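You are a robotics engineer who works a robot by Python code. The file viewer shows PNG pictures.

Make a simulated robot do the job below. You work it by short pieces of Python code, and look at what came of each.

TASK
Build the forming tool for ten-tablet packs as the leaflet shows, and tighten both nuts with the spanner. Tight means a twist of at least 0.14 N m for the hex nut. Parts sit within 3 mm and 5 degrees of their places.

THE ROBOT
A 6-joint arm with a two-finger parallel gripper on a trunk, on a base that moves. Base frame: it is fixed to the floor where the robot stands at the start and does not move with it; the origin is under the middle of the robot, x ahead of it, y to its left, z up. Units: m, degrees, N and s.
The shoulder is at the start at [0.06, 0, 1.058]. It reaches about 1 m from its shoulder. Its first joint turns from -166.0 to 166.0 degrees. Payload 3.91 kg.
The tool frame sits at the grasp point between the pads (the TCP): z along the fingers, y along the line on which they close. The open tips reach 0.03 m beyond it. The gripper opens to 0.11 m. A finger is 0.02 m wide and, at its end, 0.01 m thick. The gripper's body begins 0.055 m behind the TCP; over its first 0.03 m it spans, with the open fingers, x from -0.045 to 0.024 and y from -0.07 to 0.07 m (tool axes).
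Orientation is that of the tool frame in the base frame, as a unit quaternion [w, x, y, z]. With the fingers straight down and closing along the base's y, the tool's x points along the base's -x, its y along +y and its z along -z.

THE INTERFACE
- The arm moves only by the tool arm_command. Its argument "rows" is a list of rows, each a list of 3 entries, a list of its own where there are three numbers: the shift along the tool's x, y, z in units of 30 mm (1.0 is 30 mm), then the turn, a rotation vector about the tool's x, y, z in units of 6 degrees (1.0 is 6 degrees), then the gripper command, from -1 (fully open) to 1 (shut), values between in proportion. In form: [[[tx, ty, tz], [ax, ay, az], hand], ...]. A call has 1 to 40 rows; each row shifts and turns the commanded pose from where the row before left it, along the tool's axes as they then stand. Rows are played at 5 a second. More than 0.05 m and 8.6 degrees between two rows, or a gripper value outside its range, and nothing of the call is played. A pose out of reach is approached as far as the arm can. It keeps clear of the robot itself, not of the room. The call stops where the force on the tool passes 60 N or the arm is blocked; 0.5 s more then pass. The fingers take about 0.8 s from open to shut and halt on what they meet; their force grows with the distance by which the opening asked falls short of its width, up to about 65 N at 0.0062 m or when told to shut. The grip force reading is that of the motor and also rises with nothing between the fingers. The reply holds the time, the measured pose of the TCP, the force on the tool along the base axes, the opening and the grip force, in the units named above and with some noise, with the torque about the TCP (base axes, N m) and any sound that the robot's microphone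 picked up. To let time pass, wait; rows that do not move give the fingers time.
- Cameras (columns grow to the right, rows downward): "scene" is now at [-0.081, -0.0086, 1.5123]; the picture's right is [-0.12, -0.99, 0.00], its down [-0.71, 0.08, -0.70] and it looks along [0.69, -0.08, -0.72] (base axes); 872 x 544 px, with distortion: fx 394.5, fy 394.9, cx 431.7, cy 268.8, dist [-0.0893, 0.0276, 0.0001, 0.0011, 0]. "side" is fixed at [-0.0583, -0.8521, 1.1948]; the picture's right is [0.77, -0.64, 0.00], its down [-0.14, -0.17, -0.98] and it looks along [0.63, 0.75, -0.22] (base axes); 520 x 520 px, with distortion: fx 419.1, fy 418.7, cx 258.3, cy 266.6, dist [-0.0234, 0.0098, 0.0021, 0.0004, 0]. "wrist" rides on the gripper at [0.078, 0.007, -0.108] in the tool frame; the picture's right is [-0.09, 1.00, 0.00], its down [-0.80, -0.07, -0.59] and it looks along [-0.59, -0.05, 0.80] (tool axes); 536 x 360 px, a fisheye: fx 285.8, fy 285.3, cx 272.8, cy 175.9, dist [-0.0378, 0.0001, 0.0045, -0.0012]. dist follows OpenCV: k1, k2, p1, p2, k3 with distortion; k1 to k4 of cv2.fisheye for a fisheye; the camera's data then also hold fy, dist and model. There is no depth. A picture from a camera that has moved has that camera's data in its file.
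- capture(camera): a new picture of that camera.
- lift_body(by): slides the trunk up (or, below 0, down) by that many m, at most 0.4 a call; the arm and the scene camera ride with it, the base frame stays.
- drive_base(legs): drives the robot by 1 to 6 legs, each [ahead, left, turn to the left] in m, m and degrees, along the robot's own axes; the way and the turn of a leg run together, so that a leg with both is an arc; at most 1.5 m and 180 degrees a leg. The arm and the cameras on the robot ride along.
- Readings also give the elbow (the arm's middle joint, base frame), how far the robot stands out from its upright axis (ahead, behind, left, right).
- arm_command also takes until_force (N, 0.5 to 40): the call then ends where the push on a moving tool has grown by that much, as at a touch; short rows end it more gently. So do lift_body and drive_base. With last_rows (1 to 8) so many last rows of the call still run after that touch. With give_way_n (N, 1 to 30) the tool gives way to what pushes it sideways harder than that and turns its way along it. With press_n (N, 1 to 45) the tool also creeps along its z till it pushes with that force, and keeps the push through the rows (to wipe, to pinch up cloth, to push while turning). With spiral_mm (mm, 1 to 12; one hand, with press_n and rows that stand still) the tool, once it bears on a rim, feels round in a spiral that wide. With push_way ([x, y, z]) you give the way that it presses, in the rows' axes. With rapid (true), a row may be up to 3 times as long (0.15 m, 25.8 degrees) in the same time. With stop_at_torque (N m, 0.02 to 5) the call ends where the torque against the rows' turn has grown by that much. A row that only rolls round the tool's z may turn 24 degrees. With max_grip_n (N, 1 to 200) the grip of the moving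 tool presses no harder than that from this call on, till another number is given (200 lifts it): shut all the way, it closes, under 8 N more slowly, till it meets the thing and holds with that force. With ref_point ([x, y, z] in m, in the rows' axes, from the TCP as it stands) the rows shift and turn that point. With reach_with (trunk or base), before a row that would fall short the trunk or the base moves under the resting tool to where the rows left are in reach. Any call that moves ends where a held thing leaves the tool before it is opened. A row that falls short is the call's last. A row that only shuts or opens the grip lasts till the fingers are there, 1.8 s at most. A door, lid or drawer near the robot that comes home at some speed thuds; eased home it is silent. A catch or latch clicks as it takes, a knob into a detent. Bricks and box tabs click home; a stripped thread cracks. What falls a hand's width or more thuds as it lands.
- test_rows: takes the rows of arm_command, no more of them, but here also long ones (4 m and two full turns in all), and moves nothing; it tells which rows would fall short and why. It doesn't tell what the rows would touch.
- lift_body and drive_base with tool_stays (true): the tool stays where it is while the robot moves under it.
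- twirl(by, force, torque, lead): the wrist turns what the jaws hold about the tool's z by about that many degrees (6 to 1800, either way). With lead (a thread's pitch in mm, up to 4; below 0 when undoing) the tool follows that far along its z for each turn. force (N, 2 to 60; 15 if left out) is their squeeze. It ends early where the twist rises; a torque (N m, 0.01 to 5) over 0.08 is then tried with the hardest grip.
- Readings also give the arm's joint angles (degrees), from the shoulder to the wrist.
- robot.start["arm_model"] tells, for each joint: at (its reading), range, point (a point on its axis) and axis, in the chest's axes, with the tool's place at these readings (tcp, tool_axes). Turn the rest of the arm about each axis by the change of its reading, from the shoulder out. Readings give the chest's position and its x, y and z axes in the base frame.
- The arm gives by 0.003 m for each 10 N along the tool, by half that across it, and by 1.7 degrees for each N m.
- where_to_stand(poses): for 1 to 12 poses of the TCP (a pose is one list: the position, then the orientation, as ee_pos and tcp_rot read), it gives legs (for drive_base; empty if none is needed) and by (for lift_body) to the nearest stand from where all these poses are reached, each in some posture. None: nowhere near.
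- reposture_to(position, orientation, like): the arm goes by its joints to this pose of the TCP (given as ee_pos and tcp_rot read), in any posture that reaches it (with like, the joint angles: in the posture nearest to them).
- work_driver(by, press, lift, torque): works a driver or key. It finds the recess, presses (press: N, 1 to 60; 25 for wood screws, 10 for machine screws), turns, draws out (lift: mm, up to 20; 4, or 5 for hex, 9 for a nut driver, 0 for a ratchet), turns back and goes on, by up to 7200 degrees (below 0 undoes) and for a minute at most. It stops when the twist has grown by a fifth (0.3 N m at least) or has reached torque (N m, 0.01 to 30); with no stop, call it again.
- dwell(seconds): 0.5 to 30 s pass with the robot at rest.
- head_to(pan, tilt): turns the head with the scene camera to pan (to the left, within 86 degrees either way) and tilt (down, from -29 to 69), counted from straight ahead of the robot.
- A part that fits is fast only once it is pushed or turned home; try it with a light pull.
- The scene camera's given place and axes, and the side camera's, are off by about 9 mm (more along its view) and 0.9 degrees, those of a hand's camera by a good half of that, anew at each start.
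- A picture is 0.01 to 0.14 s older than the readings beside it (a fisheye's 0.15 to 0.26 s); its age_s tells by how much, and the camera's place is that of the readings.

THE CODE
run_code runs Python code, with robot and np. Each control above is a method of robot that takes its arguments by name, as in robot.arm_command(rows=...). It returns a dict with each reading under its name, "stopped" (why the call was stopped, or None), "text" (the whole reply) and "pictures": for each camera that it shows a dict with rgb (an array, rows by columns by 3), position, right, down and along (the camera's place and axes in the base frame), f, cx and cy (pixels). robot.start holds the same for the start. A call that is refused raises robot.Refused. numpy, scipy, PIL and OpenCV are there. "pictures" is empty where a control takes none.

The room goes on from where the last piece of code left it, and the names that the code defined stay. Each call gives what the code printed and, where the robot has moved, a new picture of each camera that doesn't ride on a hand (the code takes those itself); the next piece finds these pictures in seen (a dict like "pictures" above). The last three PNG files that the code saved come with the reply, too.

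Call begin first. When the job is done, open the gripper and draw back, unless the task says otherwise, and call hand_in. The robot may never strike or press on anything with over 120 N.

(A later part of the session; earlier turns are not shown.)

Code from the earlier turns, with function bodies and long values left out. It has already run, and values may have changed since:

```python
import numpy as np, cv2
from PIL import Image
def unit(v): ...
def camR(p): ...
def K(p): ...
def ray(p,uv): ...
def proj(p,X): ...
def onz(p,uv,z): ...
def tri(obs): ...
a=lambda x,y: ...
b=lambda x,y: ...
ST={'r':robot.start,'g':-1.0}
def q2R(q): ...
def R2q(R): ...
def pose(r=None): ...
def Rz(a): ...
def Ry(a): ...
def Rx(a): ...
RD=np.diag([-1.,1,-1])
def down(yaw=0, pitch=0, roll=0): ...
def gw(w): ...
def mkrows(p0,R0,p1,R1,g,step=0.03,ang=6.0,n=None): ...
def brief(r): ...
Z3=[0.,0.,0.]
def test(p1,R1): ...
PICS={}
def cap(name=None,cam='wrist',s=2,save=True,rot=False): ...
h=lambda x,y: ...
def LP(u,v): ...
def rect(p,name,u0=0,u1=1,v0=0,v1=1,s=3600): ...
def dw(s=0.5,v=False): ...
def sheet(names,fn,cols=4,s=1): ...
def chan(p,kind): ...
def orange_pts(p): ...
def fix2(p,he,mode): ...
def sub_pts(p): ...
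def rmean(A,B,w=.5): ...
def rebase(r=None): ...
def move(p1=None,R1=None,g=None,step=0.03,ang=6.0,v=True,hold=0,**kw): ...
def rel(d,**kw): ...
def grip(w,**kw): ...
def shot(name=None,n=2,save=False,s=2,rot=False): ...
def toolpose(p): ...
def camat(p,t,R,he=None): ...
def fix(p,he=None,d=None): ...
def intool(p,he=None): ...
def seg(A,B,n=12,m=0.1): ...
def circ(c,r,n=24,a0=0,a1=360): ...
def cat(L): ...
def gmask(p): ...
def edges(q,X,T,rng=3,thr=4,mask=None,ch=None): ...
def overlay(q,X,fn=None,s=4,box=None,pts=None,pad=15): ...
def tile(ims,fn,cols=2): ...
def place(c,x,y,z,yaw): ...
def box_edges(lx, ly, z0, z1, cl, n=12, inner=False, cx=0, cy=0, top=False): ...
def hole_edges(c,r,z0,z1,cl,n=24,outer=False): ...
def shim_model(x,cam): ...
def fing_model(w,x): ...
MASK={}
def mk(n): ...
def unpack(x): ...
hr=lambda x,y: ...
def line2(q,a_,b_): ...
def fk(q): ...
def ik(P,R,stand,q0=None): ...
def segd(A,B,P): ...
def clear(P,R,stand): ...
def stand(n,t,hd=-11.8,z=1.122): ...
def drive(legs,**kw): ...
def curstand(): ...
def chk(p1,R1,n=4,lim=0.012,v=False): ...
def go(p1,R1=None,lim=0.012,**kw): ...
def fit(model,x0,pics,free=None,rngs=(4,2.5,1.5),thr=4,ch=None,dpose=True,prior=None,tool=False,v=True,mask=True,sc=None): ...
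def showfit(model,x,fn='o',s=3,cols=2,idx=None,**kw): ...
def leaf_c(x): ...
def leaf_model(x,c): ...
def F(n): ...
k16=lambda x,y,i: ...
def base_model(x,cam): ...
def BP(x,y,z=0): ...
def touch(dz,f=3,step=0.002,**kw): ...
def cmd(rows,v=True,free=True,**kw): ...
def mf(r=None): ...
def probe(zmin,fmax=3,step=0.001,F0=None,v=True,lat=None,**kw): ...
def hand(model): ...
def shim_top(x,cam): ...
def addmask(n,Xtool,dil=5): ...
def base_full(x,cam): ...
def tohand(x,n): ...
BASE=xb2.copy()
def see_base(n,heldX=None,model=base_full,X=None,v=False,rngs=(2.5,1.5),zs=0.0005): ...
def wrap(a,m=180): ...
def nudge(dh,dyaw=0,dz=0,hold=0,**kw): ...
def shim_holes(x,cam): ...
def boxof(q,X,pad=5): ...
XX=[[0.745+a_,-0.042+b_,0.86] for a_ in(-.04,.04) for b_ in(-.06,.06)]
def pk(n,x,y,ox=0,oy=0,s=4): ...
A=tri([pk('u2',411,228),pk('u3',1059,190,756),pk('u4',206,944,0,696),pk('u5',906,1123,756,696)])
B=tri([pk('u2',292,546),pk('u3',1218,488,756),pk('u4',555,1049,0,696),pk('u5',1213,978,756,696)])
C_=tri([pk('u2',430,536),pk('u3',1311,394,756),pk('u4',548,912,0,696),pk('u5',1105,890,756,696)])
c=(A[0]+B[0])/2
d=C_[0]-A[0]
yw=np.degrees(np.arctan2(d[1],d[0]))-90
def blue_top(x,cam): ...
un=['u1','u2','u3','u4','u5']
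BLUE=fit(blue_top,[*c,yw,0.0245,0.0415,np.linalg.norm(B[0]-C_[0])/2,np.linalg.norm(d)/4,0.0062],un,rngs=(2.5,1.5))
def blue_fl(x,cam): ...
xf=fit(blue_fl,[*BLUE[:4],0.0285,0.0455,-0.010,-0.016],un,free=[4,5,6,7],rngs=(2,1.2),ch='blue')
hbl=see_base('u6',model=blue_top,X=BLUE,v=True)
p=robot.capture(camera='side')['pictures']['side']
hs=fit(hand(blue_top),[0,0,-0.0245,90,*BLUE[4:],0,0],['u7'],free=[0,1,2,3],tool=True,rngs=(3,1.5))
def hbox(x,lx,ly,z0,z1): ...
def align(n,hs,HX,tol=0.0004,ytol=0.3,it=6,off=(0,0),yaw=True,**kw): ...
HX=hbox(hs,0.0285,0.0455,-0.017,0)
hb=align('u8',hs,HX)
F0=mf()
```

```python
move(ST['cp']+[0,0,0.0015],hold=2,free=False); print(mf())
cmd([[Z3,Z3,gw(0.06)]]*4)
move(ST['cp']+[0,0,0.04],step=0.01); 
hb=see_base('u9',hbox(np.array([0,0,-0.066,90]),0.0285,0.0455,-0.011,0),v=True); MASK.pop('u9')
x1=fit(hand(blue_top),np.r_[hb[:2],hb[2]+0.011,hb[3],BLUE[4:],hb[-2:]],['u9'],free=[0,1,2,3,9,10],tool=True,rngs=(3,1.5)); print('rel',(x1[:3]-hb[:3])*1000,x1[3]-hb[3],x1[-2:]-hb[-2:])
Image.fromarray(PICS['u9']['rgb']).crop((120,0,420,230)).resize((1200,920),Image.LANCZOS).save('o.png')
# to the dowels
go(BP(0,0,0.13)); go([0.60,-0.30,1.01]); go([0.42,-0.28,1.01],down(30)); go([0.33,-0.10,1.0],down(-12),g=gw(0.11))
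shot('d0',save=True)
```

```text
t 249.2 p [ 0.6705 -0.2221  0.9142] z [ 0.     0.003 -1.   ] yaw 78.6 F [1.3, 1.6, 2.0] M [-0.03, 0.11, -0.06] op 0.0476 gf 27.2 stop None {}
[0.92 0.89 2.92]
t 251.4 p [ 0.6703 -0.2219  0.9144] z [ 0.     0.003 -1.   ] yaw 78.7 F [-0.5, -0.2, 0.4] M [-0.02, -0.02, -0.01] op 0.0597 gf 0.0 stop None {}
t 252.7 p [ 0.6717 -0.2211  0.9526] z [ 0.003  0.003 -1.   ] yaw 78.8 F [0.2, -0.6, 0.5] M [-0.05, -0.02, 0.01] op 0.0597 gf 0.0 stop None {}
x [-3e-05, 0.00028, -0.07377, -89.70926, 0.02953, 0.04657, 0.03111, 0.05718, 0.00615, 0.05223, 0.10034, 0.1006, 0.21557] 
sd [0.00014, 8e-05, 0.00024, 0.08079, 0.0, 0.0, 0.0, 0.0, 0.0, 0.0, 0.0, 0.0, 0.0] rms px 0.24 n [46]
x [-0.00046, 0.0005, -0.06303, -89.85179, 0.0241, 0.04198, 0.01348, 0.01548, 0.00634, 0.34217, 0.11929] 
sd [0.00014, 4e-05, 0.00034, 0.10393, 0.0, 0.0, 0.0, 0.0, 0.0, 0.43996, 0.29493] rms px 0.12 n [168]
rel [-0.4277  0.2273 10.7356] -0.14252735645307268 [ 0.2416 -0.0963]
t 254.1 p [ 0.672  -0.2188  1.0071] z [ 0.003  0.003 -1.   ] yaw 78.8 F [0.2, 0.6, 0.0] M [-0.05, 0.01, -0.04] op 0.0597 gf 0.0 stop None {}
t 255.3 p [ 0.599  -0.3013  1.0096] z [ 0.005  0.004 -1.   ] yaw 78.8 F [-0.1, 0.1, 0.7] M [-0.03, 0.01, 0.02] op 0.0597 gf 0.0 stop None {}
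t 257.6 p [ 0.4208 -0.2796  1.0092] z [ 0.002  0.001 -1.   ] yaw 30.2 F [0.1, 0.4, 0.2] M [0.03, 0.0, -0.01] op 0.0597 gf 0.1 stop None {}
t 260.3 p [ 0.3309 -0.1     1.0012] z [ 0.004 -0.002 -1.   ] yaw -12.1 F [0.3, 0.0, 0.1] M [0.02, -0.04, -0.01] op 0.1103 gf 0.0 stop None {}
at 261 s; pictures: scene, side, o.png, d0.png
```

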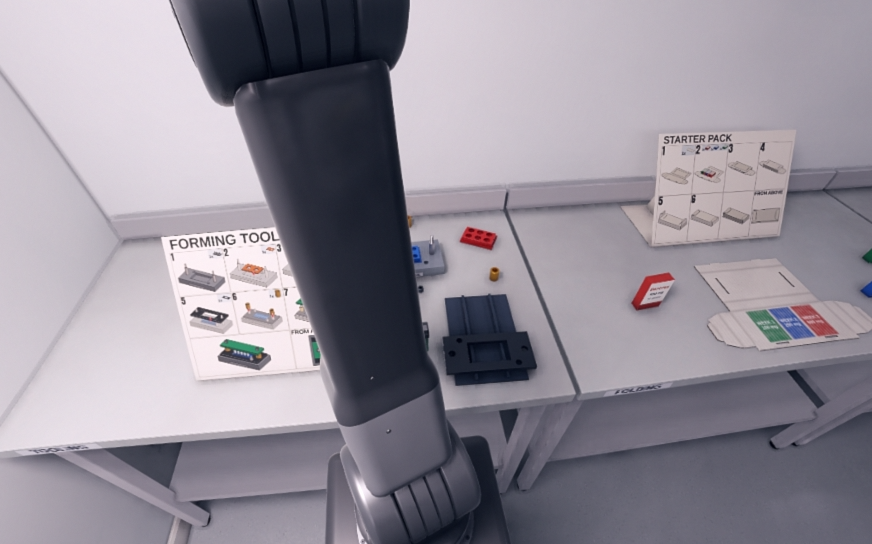

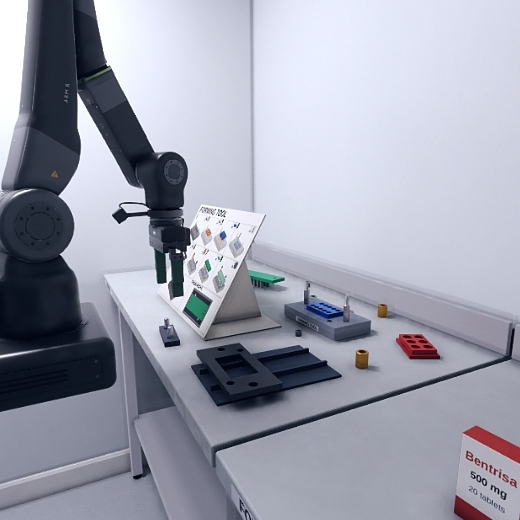

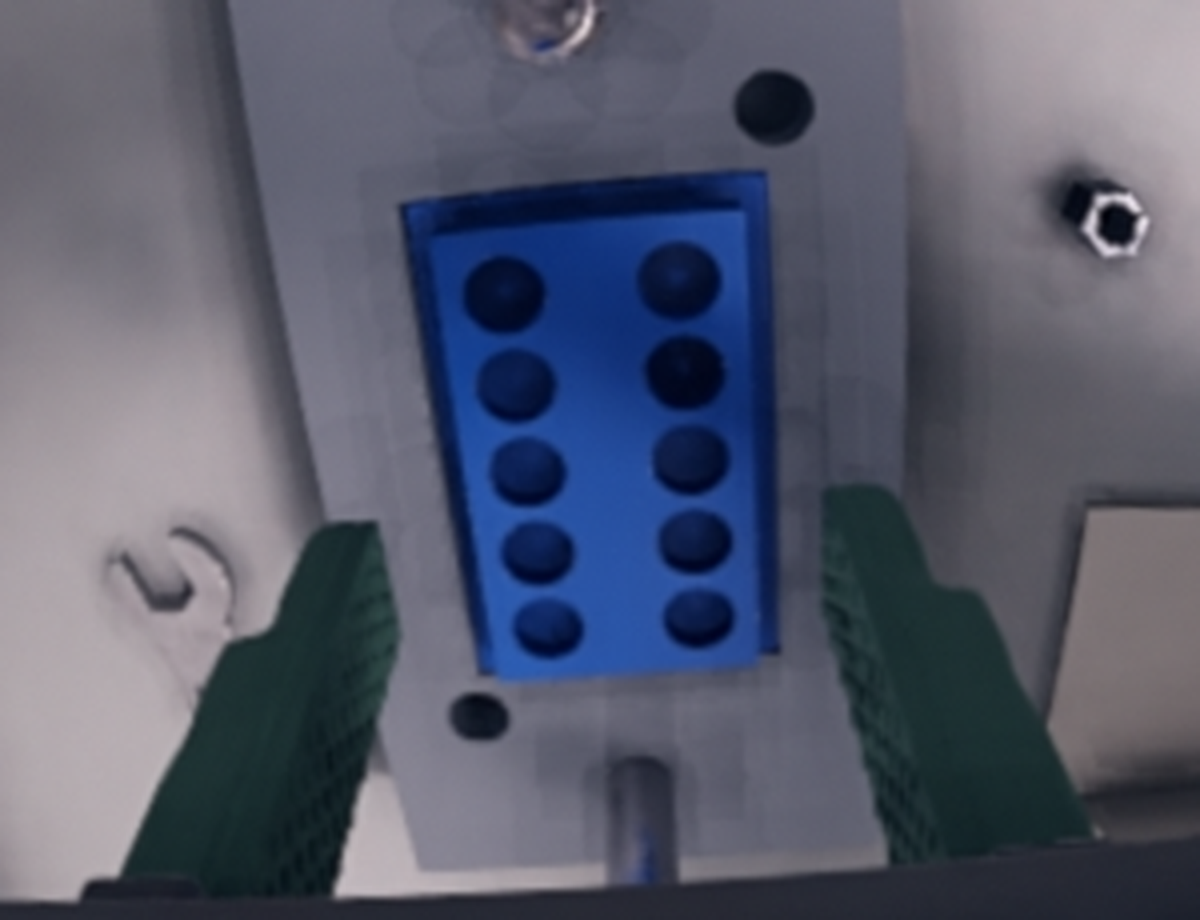

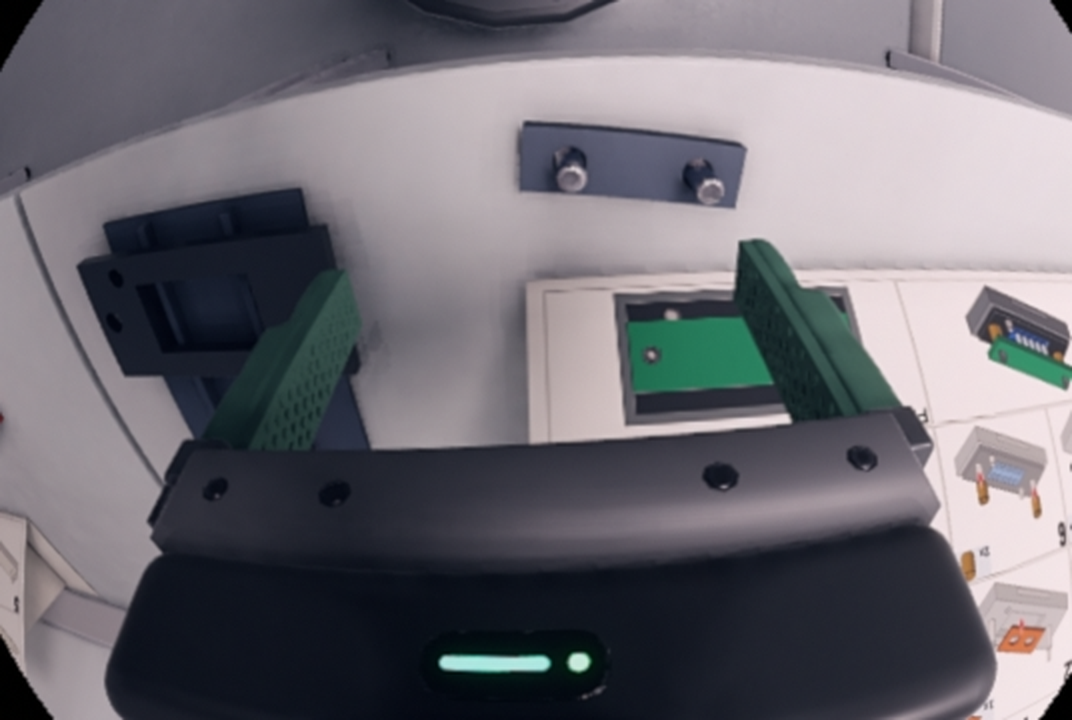

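```python
print(onz(F('d0'),[h(572,177),h(710,189)],0.882))
go([0.345,-0.085,0.935],down(-12)); shot('d1')
go([0.34,-0.075,0.935],down(33)); shot('d2')
go([0.34,-0.06,0.935],down(78)); shot('d3')
go([0.345,-0.06,0.94],down(-12)); 
go([0.35,-0.05,0.935],down(-57)); shot('d4')
go([0.345,-0.07,0.96],down(-12)); 
XX=[[0.345+a_,-0.06+b_,z] for a_ in(-.02,.02) for b_ in(-.045,.045) for z in(0.85,0.89)]
tile([overlay(F(n),XX,s=4,pad=5) for n in('d1','d2','d3','d4')],'o')
print(ST['r']['joint angles'])
```

```text
[[ 0.3333 -0.0888  0.882 ]
 [ 0.3536 -0.0323  0.882 ]]
t 262.0 p [ 0.3467 -0.0844  0.9352] z [ 0.004 -0.002 -1.   ] yaw -12.1 F [0.5, -0.5, -0.1] M [0.0, -0.02, 0.0] op 0.1103 gf 0.0 stop None {}
t 265.0 p [ 0.34   -0.0754  0.9349] z [ 0.001 -0.004 -1.   ] yaw 33.2 F [-0.4, -0.1, 0.2] M [0.04, 0.02, 0.01] op 0.1103 gf 0.1 stop None {}
t 267.5 p [ 0.3402 -0.0598  0.9358] z [-0.002 -0.001 -1.   ] yaw 78.3 F [0.2, 0.2, 1.1] M [0.02, 0.02, 0.01] op 0.1103 gf 0.0 stop None {}
t 271.6 p [ 0.3444 -0.0612  0.9388] z [-0.004 -0.004 -1.   ] yaw -11.9 F [0.5, 0.0, -0.7] M [0.02, -0.01, -0.01] op 0.1103 gf 0.0 stop None {}
t 273.6 p [ 0.3499 -0.0519  0.9352] z [-0.005 -0.002 -1.   ] yaw -57.2 F [-0.4, 0.0, -0.6] M [0.02, 0.05, -0.02] op 0.1103 gf 0.0 stop None {}
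t 276.0 p [ 0.3438 -0.0705  0.9605] z [-0.002 -0.002 -1.   ] yaw -11.6 F [0.4, 0.1, 0.1] M [0.0, -0.03, 0.0] op 0.1103 gf 0.0 stop None {}
[-26.2, 29.7, 0.0, 130.0, -0.2, 20.4, 26.2]
at 276 s; pictures: scene, side, o.png
```

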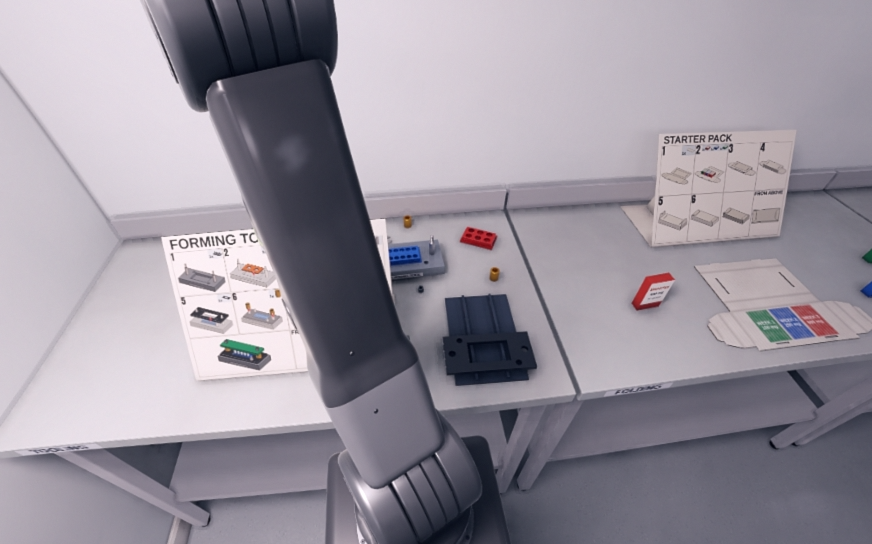

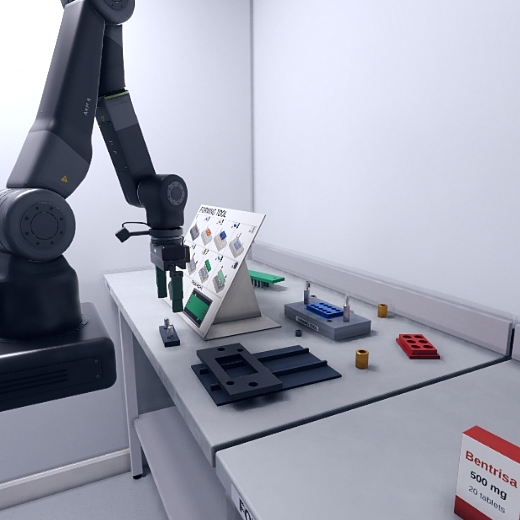

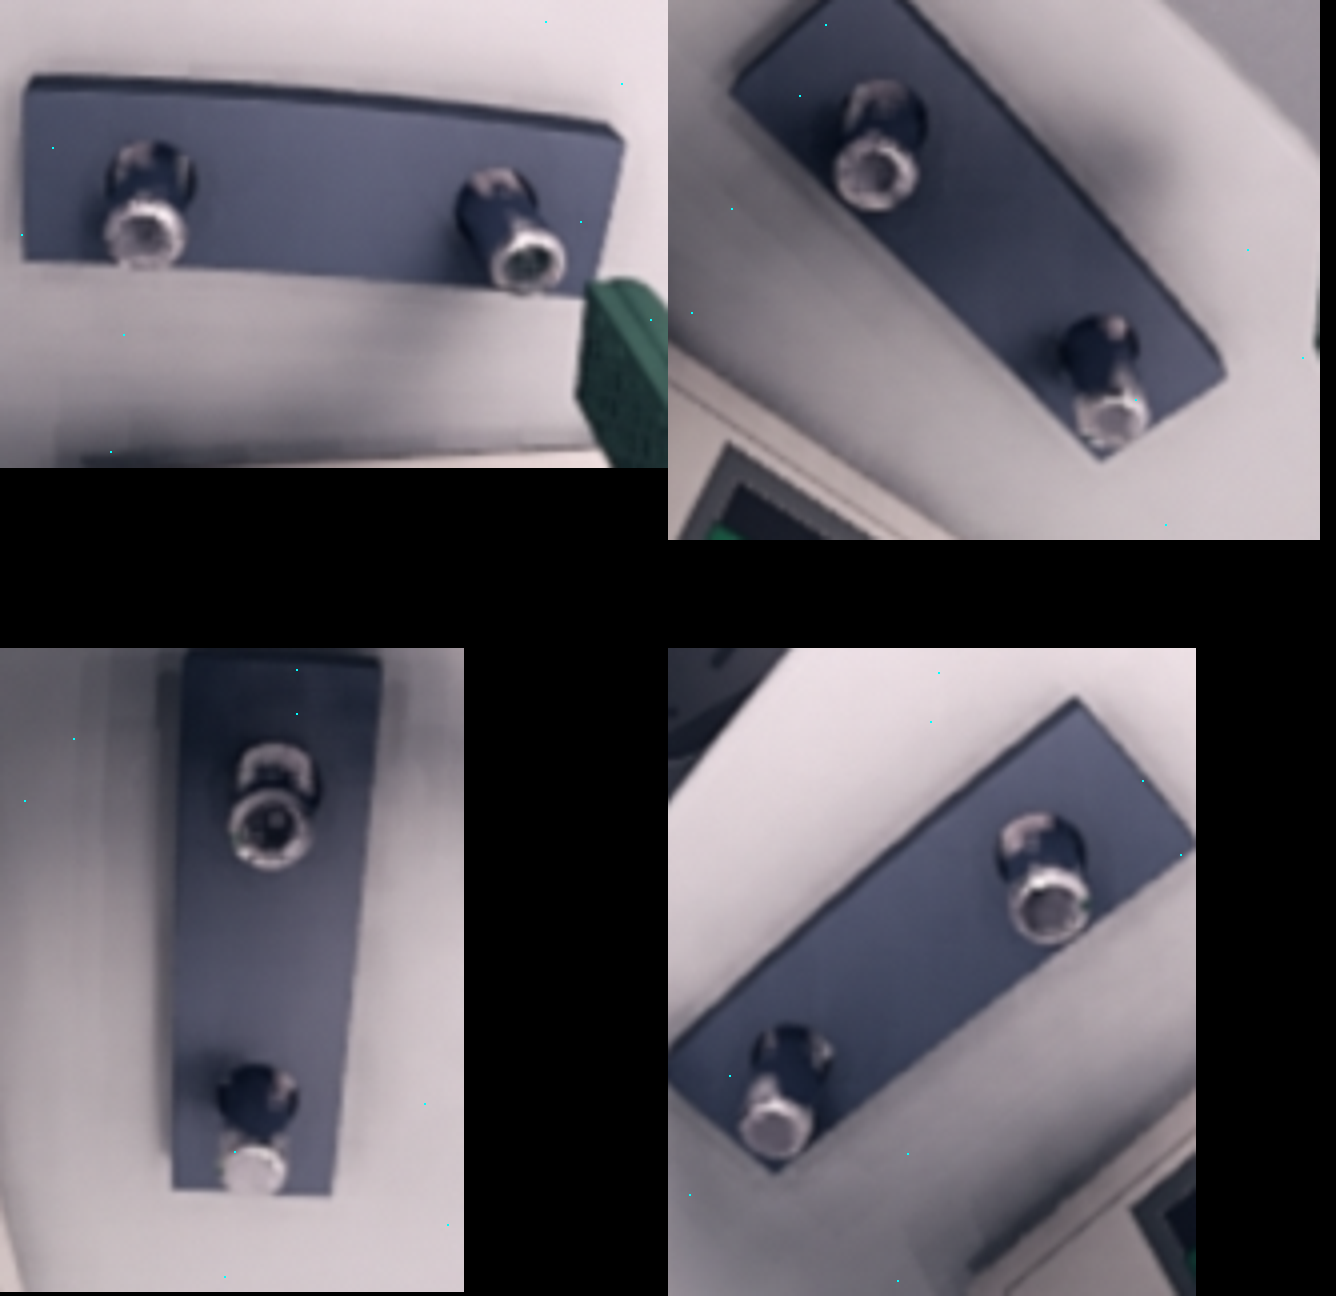

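```python
P1=tri([pk('d1',145,234),pk('d2',877,173,668),pk('d3',270,828,0,648),pk('d4',776,1129,668,648)])
P2=tri([pk('d1',528,262),pk('d2',1113,419,668),pk('d3',254,1170,0,648),pk('d4',1050,908,668,648)])
print(P1,P2)
print(tri([pk('d1',150,184),pk('d2',884,123,668),pk('d3',277,789,0,648),pk('d4',792,1062,668,648)]))
print(tri([pk('d1',497,207),pk('d2',1099,350,668),pk('d3',258,1100,0,648),pk('d4',1040,856,668,648)]))
print('holder corner',tri([pk('d2',1101,461,668),pk('d3',172,1190,0,648),pk('d4',1196,846,668,648)]))
def circ_model(x,cam): return circ(x[:3],x[3],24)
D1=fit(circ_model,[*P1[0],0.0055],['d1','d2','d3','d4'],rngs=(2,1.5))
D2=fit(circ_model,[*P2[0],0.0055],['d1','d2','d3','d4'],rngs=(2,1.5))
showfit(circ_model,D2,s=6,cols=4)
```

```text
(array([ 0.3334, -0.0889,  0.884 ]), [array([0.3, 1.2]), array([-0.1,  0.9]), array([ 1. , -1.2]), array([-0.3, -0.8])]) (array([ 0.3538, -0.0329,  0.8845]), [array([0.2, 1.4]), array([0.5, 0.8]), array([ 0.6, -1.5]), array([-0.4, -0.7])])
(array([ 0.333 , -0.0889,  0.862 ]), [array([0.3, 0.6]), array([0.2, 0.7]), array([ 0.3, -1. ]), array([-0.4, -0.4])])
(array([ 0.3536, -0.0328,  0.8615]), [array([-0.1,  1.1]), array([0.5, 0.6]), array([ 0.7, -1.1]), array([-0. , -0.5])])
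holder corner (array([ 0.3759, -0.0182,  0.8616]), [array([0.1, 1.1]), array([ 0.8, -1.1]), array([0.3, 0. ])])
x [0.33358, -0.08924, 0.88377, 0.00593] 
sd [0.00058, 0.0003, 0.00087, 6e-05] rms px 0.40 n [23, 24, 22, 24]
x [0.35369, -0.03284, 0.88501, 0.00581] 
sd [0.00044, 0.00029, 0.0007, 8e-05] rms px 0.51 n [23, 22, 14, 23]
at 276 s; pictures: o.png
```

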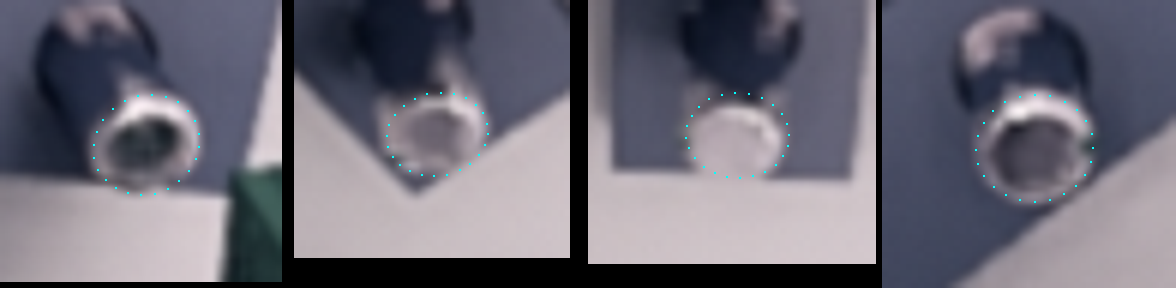

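```python
DW=[np.array([0.3334,-0.0890,0.8848]),np.array([0.3537,-0.0328,0.8848])]
def pick_dowel(D,nm):
    go([D[0],D[1],0.94],down(-11),g=gw(0.026),hold=3)
    go([D[0],D[1],0.923],step=0.01)
    shot(nm+'a'); h0=tohand(np.r_[D,0],nm+'a'); x=fit(hand(circ_model),[*h0[:3],0.0058,0,0],[nm+'a'],free=[0,1],tool=True,rngs=(2.5,1.5)); print('pred',h0[:3])
    nudge(x[:2]*0.6,0,0.9065-ST['cp'][2],step=0.005,hold=2); brief(ST['r']); print(mf())
    shot(nm+'b')
    cmd([[Z3,Z3,1.0]]*6,max_grip_n=30); print(mf())
    shot(nm+'c')
    move(ST['cp']+[0,0,0.018],step=0.003,until_force=6); move(ST['cp']+[0,0,0.04])
    shot(nm+'d'); print(mf())
    tile([Image.fromarray(PICS[nm+k]['rgb']).crop((235,95,305,185)).resize((560,720),Image.BICUBIC) for k in'bcd'],'o',3)
pick_dowel(DW[0],'e')
```

```text
t 277.2 p [ 0.3327 -0.0887  0.9415] z [-0.002  0.    -1.   ] yaw -11.3 F [0.2, 0.3, -0.4] M [-0.03, -0.02, 0.01] op 0.09 gf 0.1 stop None {}
t 278.3 p [ 0.3338 -0.0891  0.921 ] z [-0.002 -0.002 -1.   ] yaw -11.1 F [0.3, 0.4, -0.6] M [-0.01, 0.0, 0.02] op 0.0699 gf 0.0 stop None {}
x [-0.00126, 0.00099, -0.0365, 0.0058, 0.0, 0.0] 
sd [0.00017, 0.00012, 0.0, 0.0, 0.0, 0.0] rms px 0.60 n [24]
pred [-0.0008  0.0014 -0.0365]
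t 280.9 p [ 0.3317 -0.0891  0.9046] z [ 0.002 -0.    -1.   ] yaw -11.3 F [0.4, -0.7, 0.0] M [0.0, -0.02, -0.01] op 0.0263 gf 0.1 stop None {}
[-0.37 -0.03 -0.25]
t 283.8 p [ 0.332  -0.0896  0.9046] z [-0.    -0.002 -1.   ] yaw -11.3 F [0.2, 0.5, 1.2] M [0.01, -0.03, 0.01] op 0.0106 gf 33.1 stop None {}
[0.16 0.19 0.65]
t 286.1 p [ 0.3329 -0.0894  0.9225] z [ 0.  0. -1.] yaw -11.3 F [-0.4, -0.4, -1.1] M [0.0, 0.02, 0.0] op 0.0106 gf 32.7 stop None {}
t 286.9 p [ 0.3323 -0.0873  0.9636] z [ 0.002 -0.    -1.   ] yaw -11.3 F [-0.1, 0.3, -0.4] M [-0.04, 0.01, 0.0] op 0.0106 gf 34.0 stop None {}
[-0.2  -0.37  0.17]
at 287 s; pictures: scene, side, o.png
```

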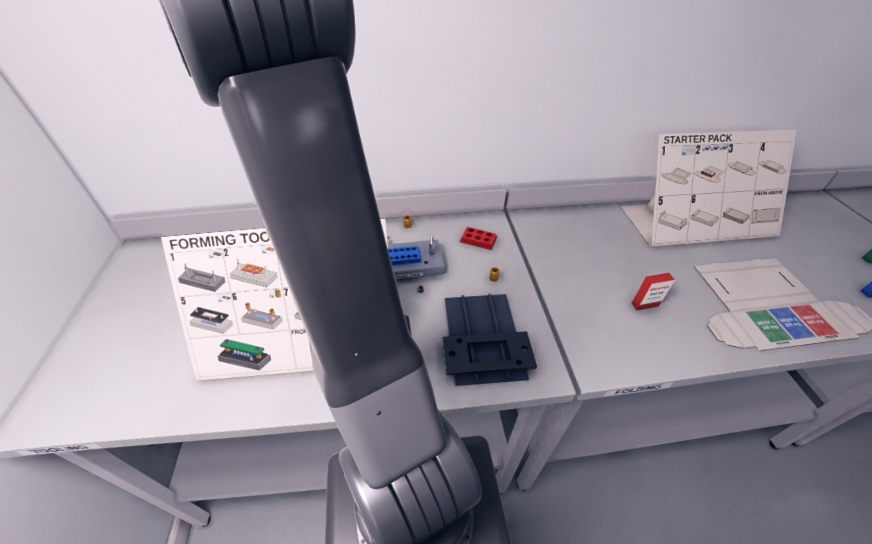

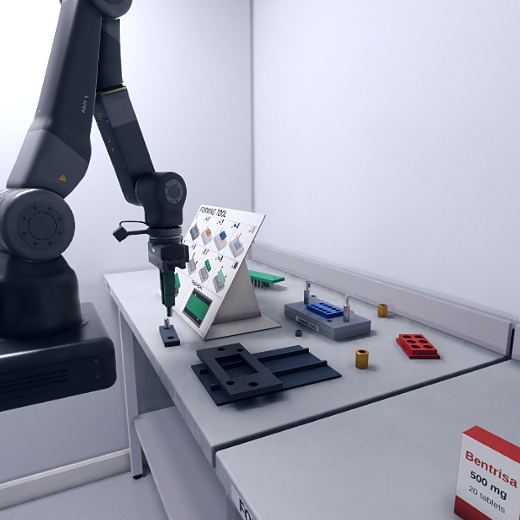

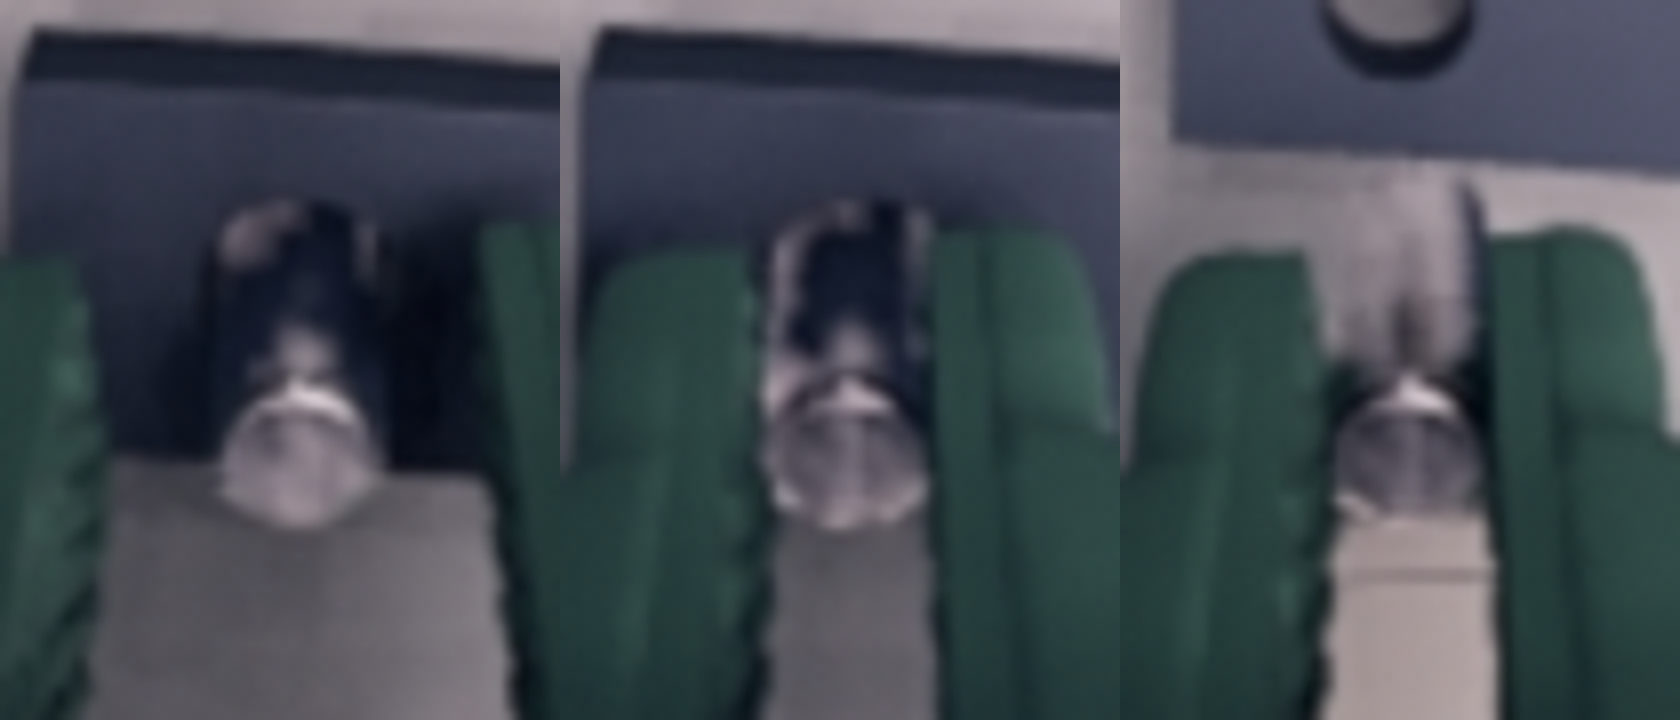

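```python
brel=Rz(-hb[3])@(x1[:3]-hb[:3]); byaw=x1[3]-hb[3]; print(brel,byaw)
def asm1(x,cam):
    cl=Rz(-x[3])@(cam-x[:3])
    bl=place(cat([circ((i*BLUE[6],j*BLUE[7],0),BLUE[8],10) for i in(-1,1) for j in range(-2,3)]),*brel,byaw)
    return place(cat([circ((x[6],x[7],0),x[8],16),circ((-x[6],-x[7],0),x[8],16),box_edges(x[9],x[10],0,0,cl,n=16),bl]),*x[:4])
def onhz(n,uv,z):
    q=intool(PICS[n]); return RD@onz(q,uv,-z)
for n in('eb','ec','ed'):
    MASK[n]=np.zeros((360,536),np.uint8)
    def farc(x,cam): return circ(x[:3],x[3],16,-60,60)
    x=fit(hand(farc),[0.0005,0,-0.0215,0.0057,0,0],[n],free=[0,1],tool=True,rngs=(2.5,1.5),prior={1:(0,0.0005)})
print(onhz('ed',(270.75,151.4),-0.0205),onhz('ec',(270.6,151.4),-0.0205))
go([0.36,-0.12,1.0]); go([0.42,-0.28,1.02]); go([0.60,-0.30,1.02]); 
HA=BP(-BASE[6],-BASE[7]); HB=BP(BASE[6],BASE[7])
go(HA+[0,0,0.13],down(BASE[3])); chk(HA+[0,0,0.04],ST['cR'],v=True); go(HA+[0,0,0.062],step=0.015)
hs=np.array([0.0005,0,-0.0205,0]); HX=hbox(hs,0.006,0.006,-0.035,0)
hb=see_base('e1',HX,model=asm1,v=True)
showfit(hand(asm1),hb,s=4,cols=1)
```

```text
[-0.0002 -0.0004  0.0107] -0.14252735645307268
x [0.00142, 0.00022, -0.0215, 0.0057, 0.0, 0.0] 
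sd [0.00012, 0.00014, 0.0, 0.0, 0.0, 0.0] rms px 0.19 n [16]
x [0.00185, -0.00011, -0.0215, 0.0057, 0.0, 0.0] 
sd [0.00013, 0.00019, 0.0, 0.0, 0.0, 0.0] rms px 0.35 n [16]
x [0.00065, -0.00012, -0.0215, 0.0057, 0.0, 0.0] 
sd [0.00019, 0.00032, 0.0, 0.0, 0.0, 0.0] rms px 0.56 n [14]
[ 0.0009 -0.     -0.0205] [ 0.0009 -0.0001 -0.0205]
t 288.3 p [ 0.3614 -0.1179  1.0004] z [ 0.  0. -1.] yaw -11.3 F [0.7, -0.3, -0.1] M [0.0, 0.0, 0.0] op 0.0106 gf 33.0 stop None {}
t 290.6 p [ 0.4215 -0.2776  1.0181] z [ 0.  0. -1.] yaw -11.3 F [-1.4, -0.4, -0.3] M [-0.01, -0.01, 0.02] op 0.0106 gf 33.2 stop None {}
t 292.6 p [ 0.6008 -0.2986  1.0192] z [ 0.  0. -1.] yaw -11.3 F [0.1, 0.6, 0.3] M [-0.05, 0.0, -0.02] op 0.0106 gf 33.2 stop None {}
t 293.5 p [ 0.6297 -0.2697  1.0056] z [-0.002 -0.002 -1.   ] yaw -10.7 F [-0.4, -0.5, -0.5] M [-0.01, -0.02, -0.05] op 0.0106 gf 33.0 stop None {}
clear 0.036 [ 2. 57.  0. 74.  0. 49. -3.]
t 295.0 p [ 0.6296 -0.2717  0.9396] z [-0.    -0.002 -1.   ] yaw -10.7 F [-0.5, -0.4, -0.3] M [-0.02, -0.01, -0.03] op 0.0106 gf 33.2 stop None {}
x [0.03099, 0.05737, -0.06165, -0.27753, 0.02953, 0.04657, 0.03111, 0.05718, 0.00615, 0.05223, 0.10034, 0.09447, 0.02592] 
sd [0.00013, 7e-05, 0.00016, 0.09769, 0.0, 0.0, 0.0, 0.0, 0.0, 0.0, 0.0, 0.0, 0.0] rms px 0.25 n [144]
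at 295 s; pictures: scene, side, o.png
```

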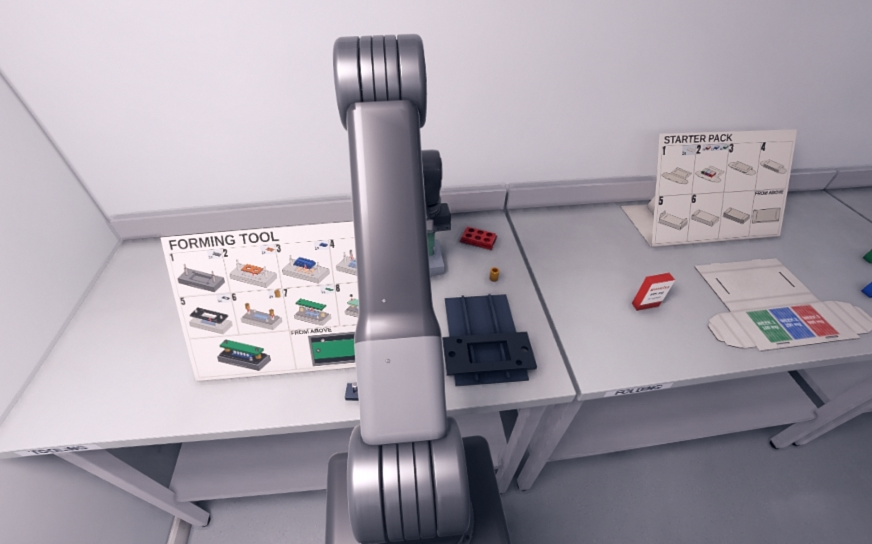

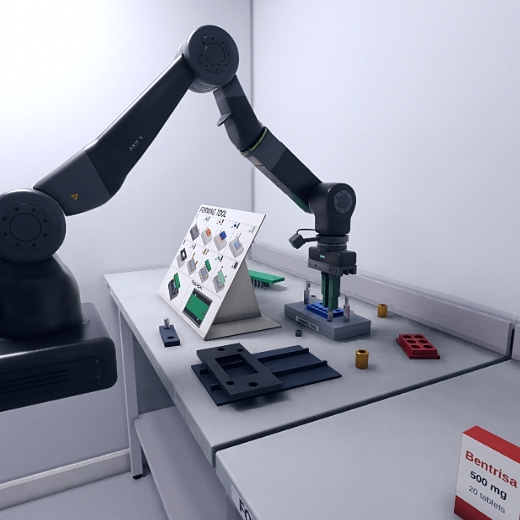

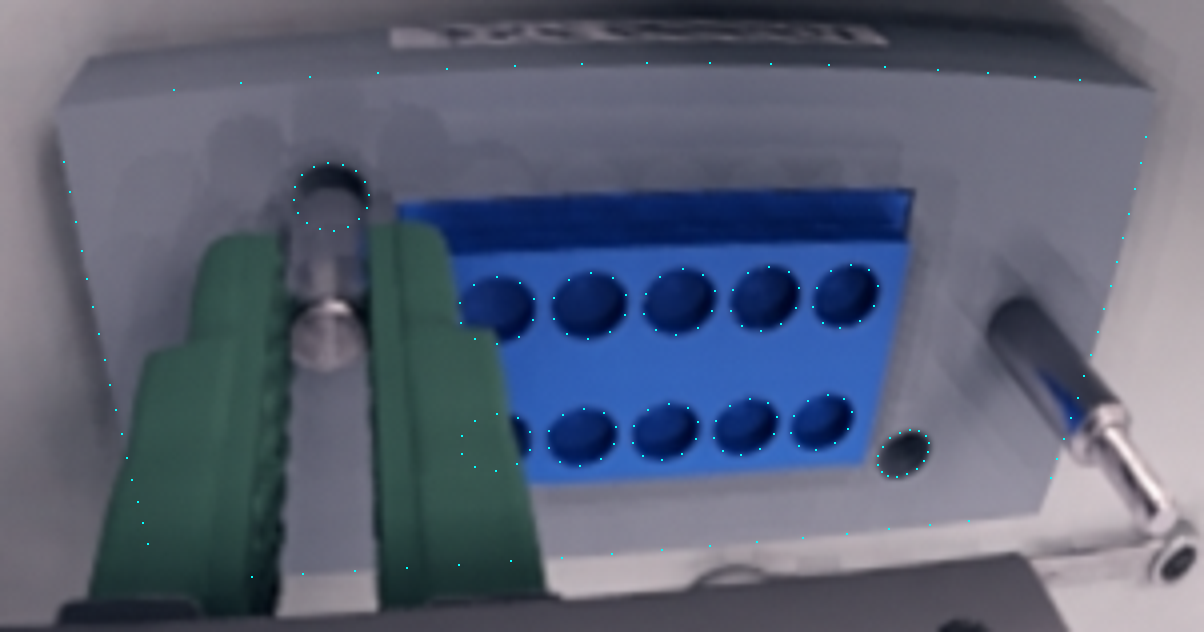

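```python
hs=np.array([0.0011,0,-0.0205,0])
tg=hb[:2]+(Rz(hb[3])@np.array([-BASE[6],-BASE[7],0]))[:2]
nudge(tg-hs[:2],0,-0.0035)
hb=align('e2',hs,HX,off=(-BASE[6],-BASE[7]),yaw=False,model=asm1,it=4,tol=0.0004)
dw(1);F0=mf();print(F0)
o=probe(0.914,4,step=0.002,F0=F0,lat=5)
shot('e3');Image.fromarray(PICS['e3']['rgb']).crop((200,80,350,200)).resize((900,720),Image.BICUBIC).save('o.png')
```

```text
e [-0.57  0.27] ey 0.00 dz -0.0577 [-0.  -0.1 -0.6] [0.6295, -0.2698, 0.936] n 135
e [ 0.3 -0.8] ey 0.00 dz -0.0580 [ 0.4 -0.2 -0.3] [0.6282, -0.2701, 0.9359] n 129
e [0.46 0.24] ey 0.00 dz -0.0581 [-0.2 -0.1 -0.1] [0.6274, -0.2694, 0.9381] n 132
e [-0.61  0.46] ey 0.00 dz -0.0572 [ 0.3  0.1 -0.4] [0.6298, -0.2708, 0.9354] n 134
not within tol
[-0.23  0.06 -0.39]
cz 0.9341 [0.6294, -0.2709, 0.9345] [ 0.9 -0.2  1.2] [-0.03, -0.06, -0.01] 0.0106  
cz 0.9321 [0.6291, -0.2706, 0.9303] [ 0.6 -0.1 -0.1] [-0.01, -0.01, 0.01] 0.0106  
cz 0.9301 [0.6289, -0.27, 0.9307] [ 0.4 -0.1  0. ] [-0.01, -0.04, 0.0] 0.0106  
cz 0.9281 [0.6286, -0.2705, 0.9291] [ 2.9 -0.8  0.6] [-0.07, -0.12, -0.02] 0.0106  
cz 0.9261 [0.6298, -0.2704, 0.9263] [ 2.4 -0.6  0.8] [0.02, -0.13, 0.04] 0.0106  
cz 0.9241 [0.6285, -0.2714, 0.9239] [ 1.3 -0.2 -0.2] [0.0, -0.06, 0.01] 0.0106  
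cz 0.9221 [0.6279, -0.2689, 0.9224] [ 0.4 -0.3  2.4] [-0.01, -0.02, -0.02] 0.0106  
cz 0.9201 [0.6279, -0.2689, 0.9223] [-0.2 -0.1  7.4] [0.0, 0.0, -0.01] 0.0106
at 308 s; pictures: scene, side, o.png
```

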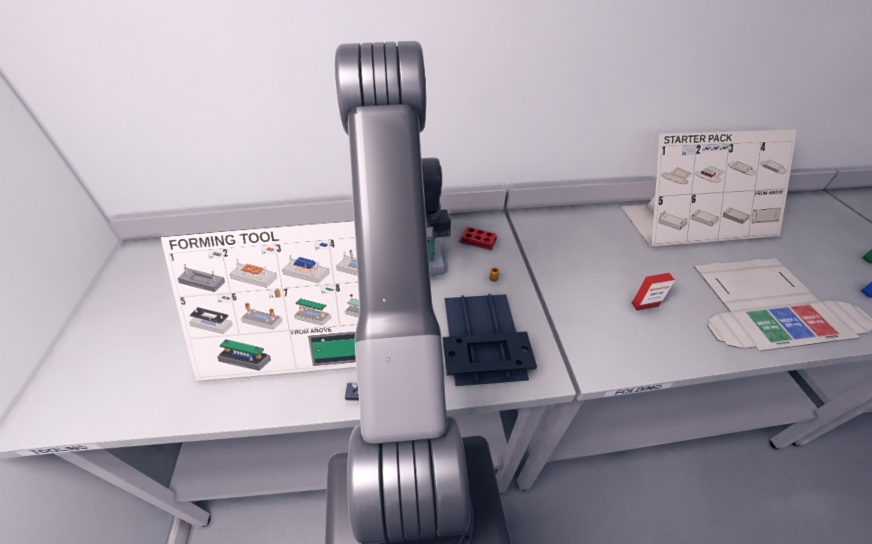

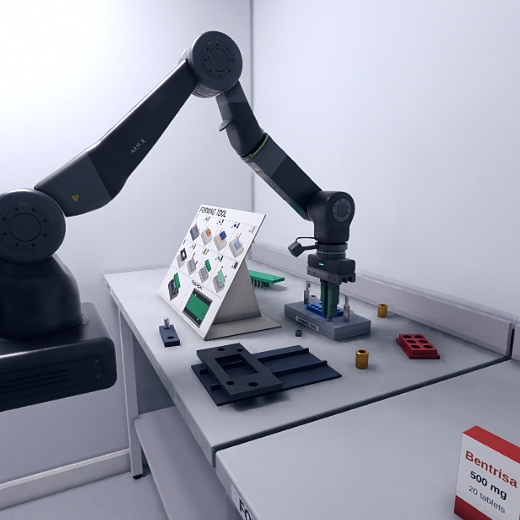

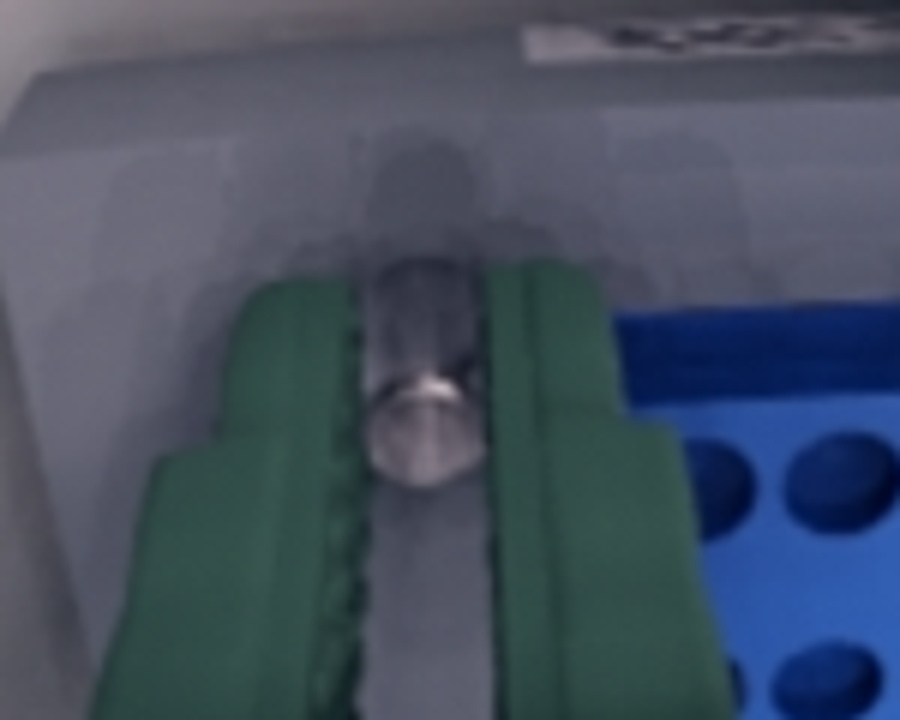

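```python
move(ST['cp']+[0,0,0.0018],hold=2,free=False); print(mf())
cmd([[Z3,Z3,gw(0.02)]]*4)
move(ST['cp']+[0,0,0.03],step=0.008); move(ST['cp']+[0,0,0.07],g=gw(0.03),max_grip_n=200)
shot('e4',save=True)
go([0.60,-0.30,1.02]); go([0.42,-0.28,1.02]); go([0.36,-0.10,1.0]); 
pick_dowel(DW[1],'g')
```

```text
t 308.6 p [ 0.628  -0.2689  0.9223] z [-0.    -0.004 -1.   ] yaw -10.8 F [-0.4, 0.6, 4.1] M [-0.01, -0.01, -0.02] op 0.0106 gf 32.8 stop None {}
[-0.02  0.32  4.75]
t 310.4 p [ 0.6279 -0.269   0.9227] z [-0.002 -0.002 -1.   ] yaw -10.7 F [0.7, 0.1, 0.2] M [0.02, -0.04, 0.03] op 0.0195 gf 0.1 stop None {}
t 311.6 p [ 0.6288 -0.271   0.9527] z [-0.002 -0.002 -1.   ] yaw -10.7 F [-0.8, -0.7, -0.2] M [-0.03, -0.03, -0.02] op 0.0195 gf 0.1 stop None {}
t 312.8 p [ 0.6286 -0.2708  1.0236] z [-0.002 -0.002 -1.   ] yaw -10.7 F [0.9, -0.1, 1.0] M [-0.02, 0.02, 0.0] op 0.0297 gf 0.1 stop None {}
t 314.2 p [ 0.601  -0.2994  1.0188] z [-0.002 -0.002 -1.   ] yaw -10.7 F [0.4, 0.4, -0.2] M [0.04, 0.0, -0.02] op 0.0297 gf 0.1 stop None {}
t 316.1 p [ 0.4185 -0.2802  1.0181] z [ 0.  0. -1.] yaw -10.7 F [0.2, 0.4, 0.6] M [0.01, 0.01, 0.01] op 0.0297 gf 0.0 stop None {}
t 318.1 p [ 0.3594 -0.0976  1.0006] z [-0.002 -0.002 -1.   ] yaw -10.7 F [0.6, 0.5, -0.2] M [0.01, 0.0, -0.03] op 0.0297 gf 0.0 stop None {}
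t 320.3 p [ 0.3532 -0.033   0.9397] z [-0.002  0.002 -1.   ] yaw -11.4 F [0.2, -0.2, -0.8] M [0.01, -0.01, -0.02] op 0.0256 gf 0.2 stop None {}
t 321.0 p [ 0.354  -0.0325  0.9225] z [-0.004  0.    -1.   ] yaw -11.4 F [0.7, 0.1, -0.5] M [0.01, -0.01, 0.01] op 0.0256 gf 0.1 stop None {}
x [-0.00059, 0.00049, -0.03789, 0.0058, 0.0, 0.0] 
sd [0.00017, 0.00014, 0.0, 0.0, 0.0, 0.0] rms px 0.47 n [24]
pred [-0.0002 -0.0002 -0.0379]
t 322.8 p [ 0.3539 -0.0323  0.9071] z [-0.002  0.    -1.   ] yaw -11.4 F [0.0, 0.0, 0.1] M [0.01, 0.01, 0.05] op 0.0256 gf 0.1 stop None {}
[ 0.37 -0.12 -0.37]
t 325.7 p [ 0.3534 -0.0324  0.9069] z [ 0.002 -0.004 -1.   ] yaw -11.3 F [-0.4, 0.2, 0.9] M [0.04, 0.01, 0.01] op 0.0106 gf 27.5 stop None {}
[0.2  0.44 0.78]
t 328.1 p [ 0.3529 -0.0324  0.925 ] z [ 0.002 -0.004 -1.   ] yaw -11.3 F [0.0, -0.2, -0.7] M [0.01, 0.0, 0.0] op 0.0106 gf 27.9 stop None {}
t 329.0 p [ 0.3532 -0.0323  0.965 ] z [ 0.004 -0.004 -1.   ] yaw -11.3 F [0.0, -1.0, 0.4] M [0.0, 0.03, 0.0] op 0.0106 gf 28.0 stop None {}
[ 0.06 -0.12 -0.71]
at 329 s; pictures: scene, side, e4.png, o.png
```

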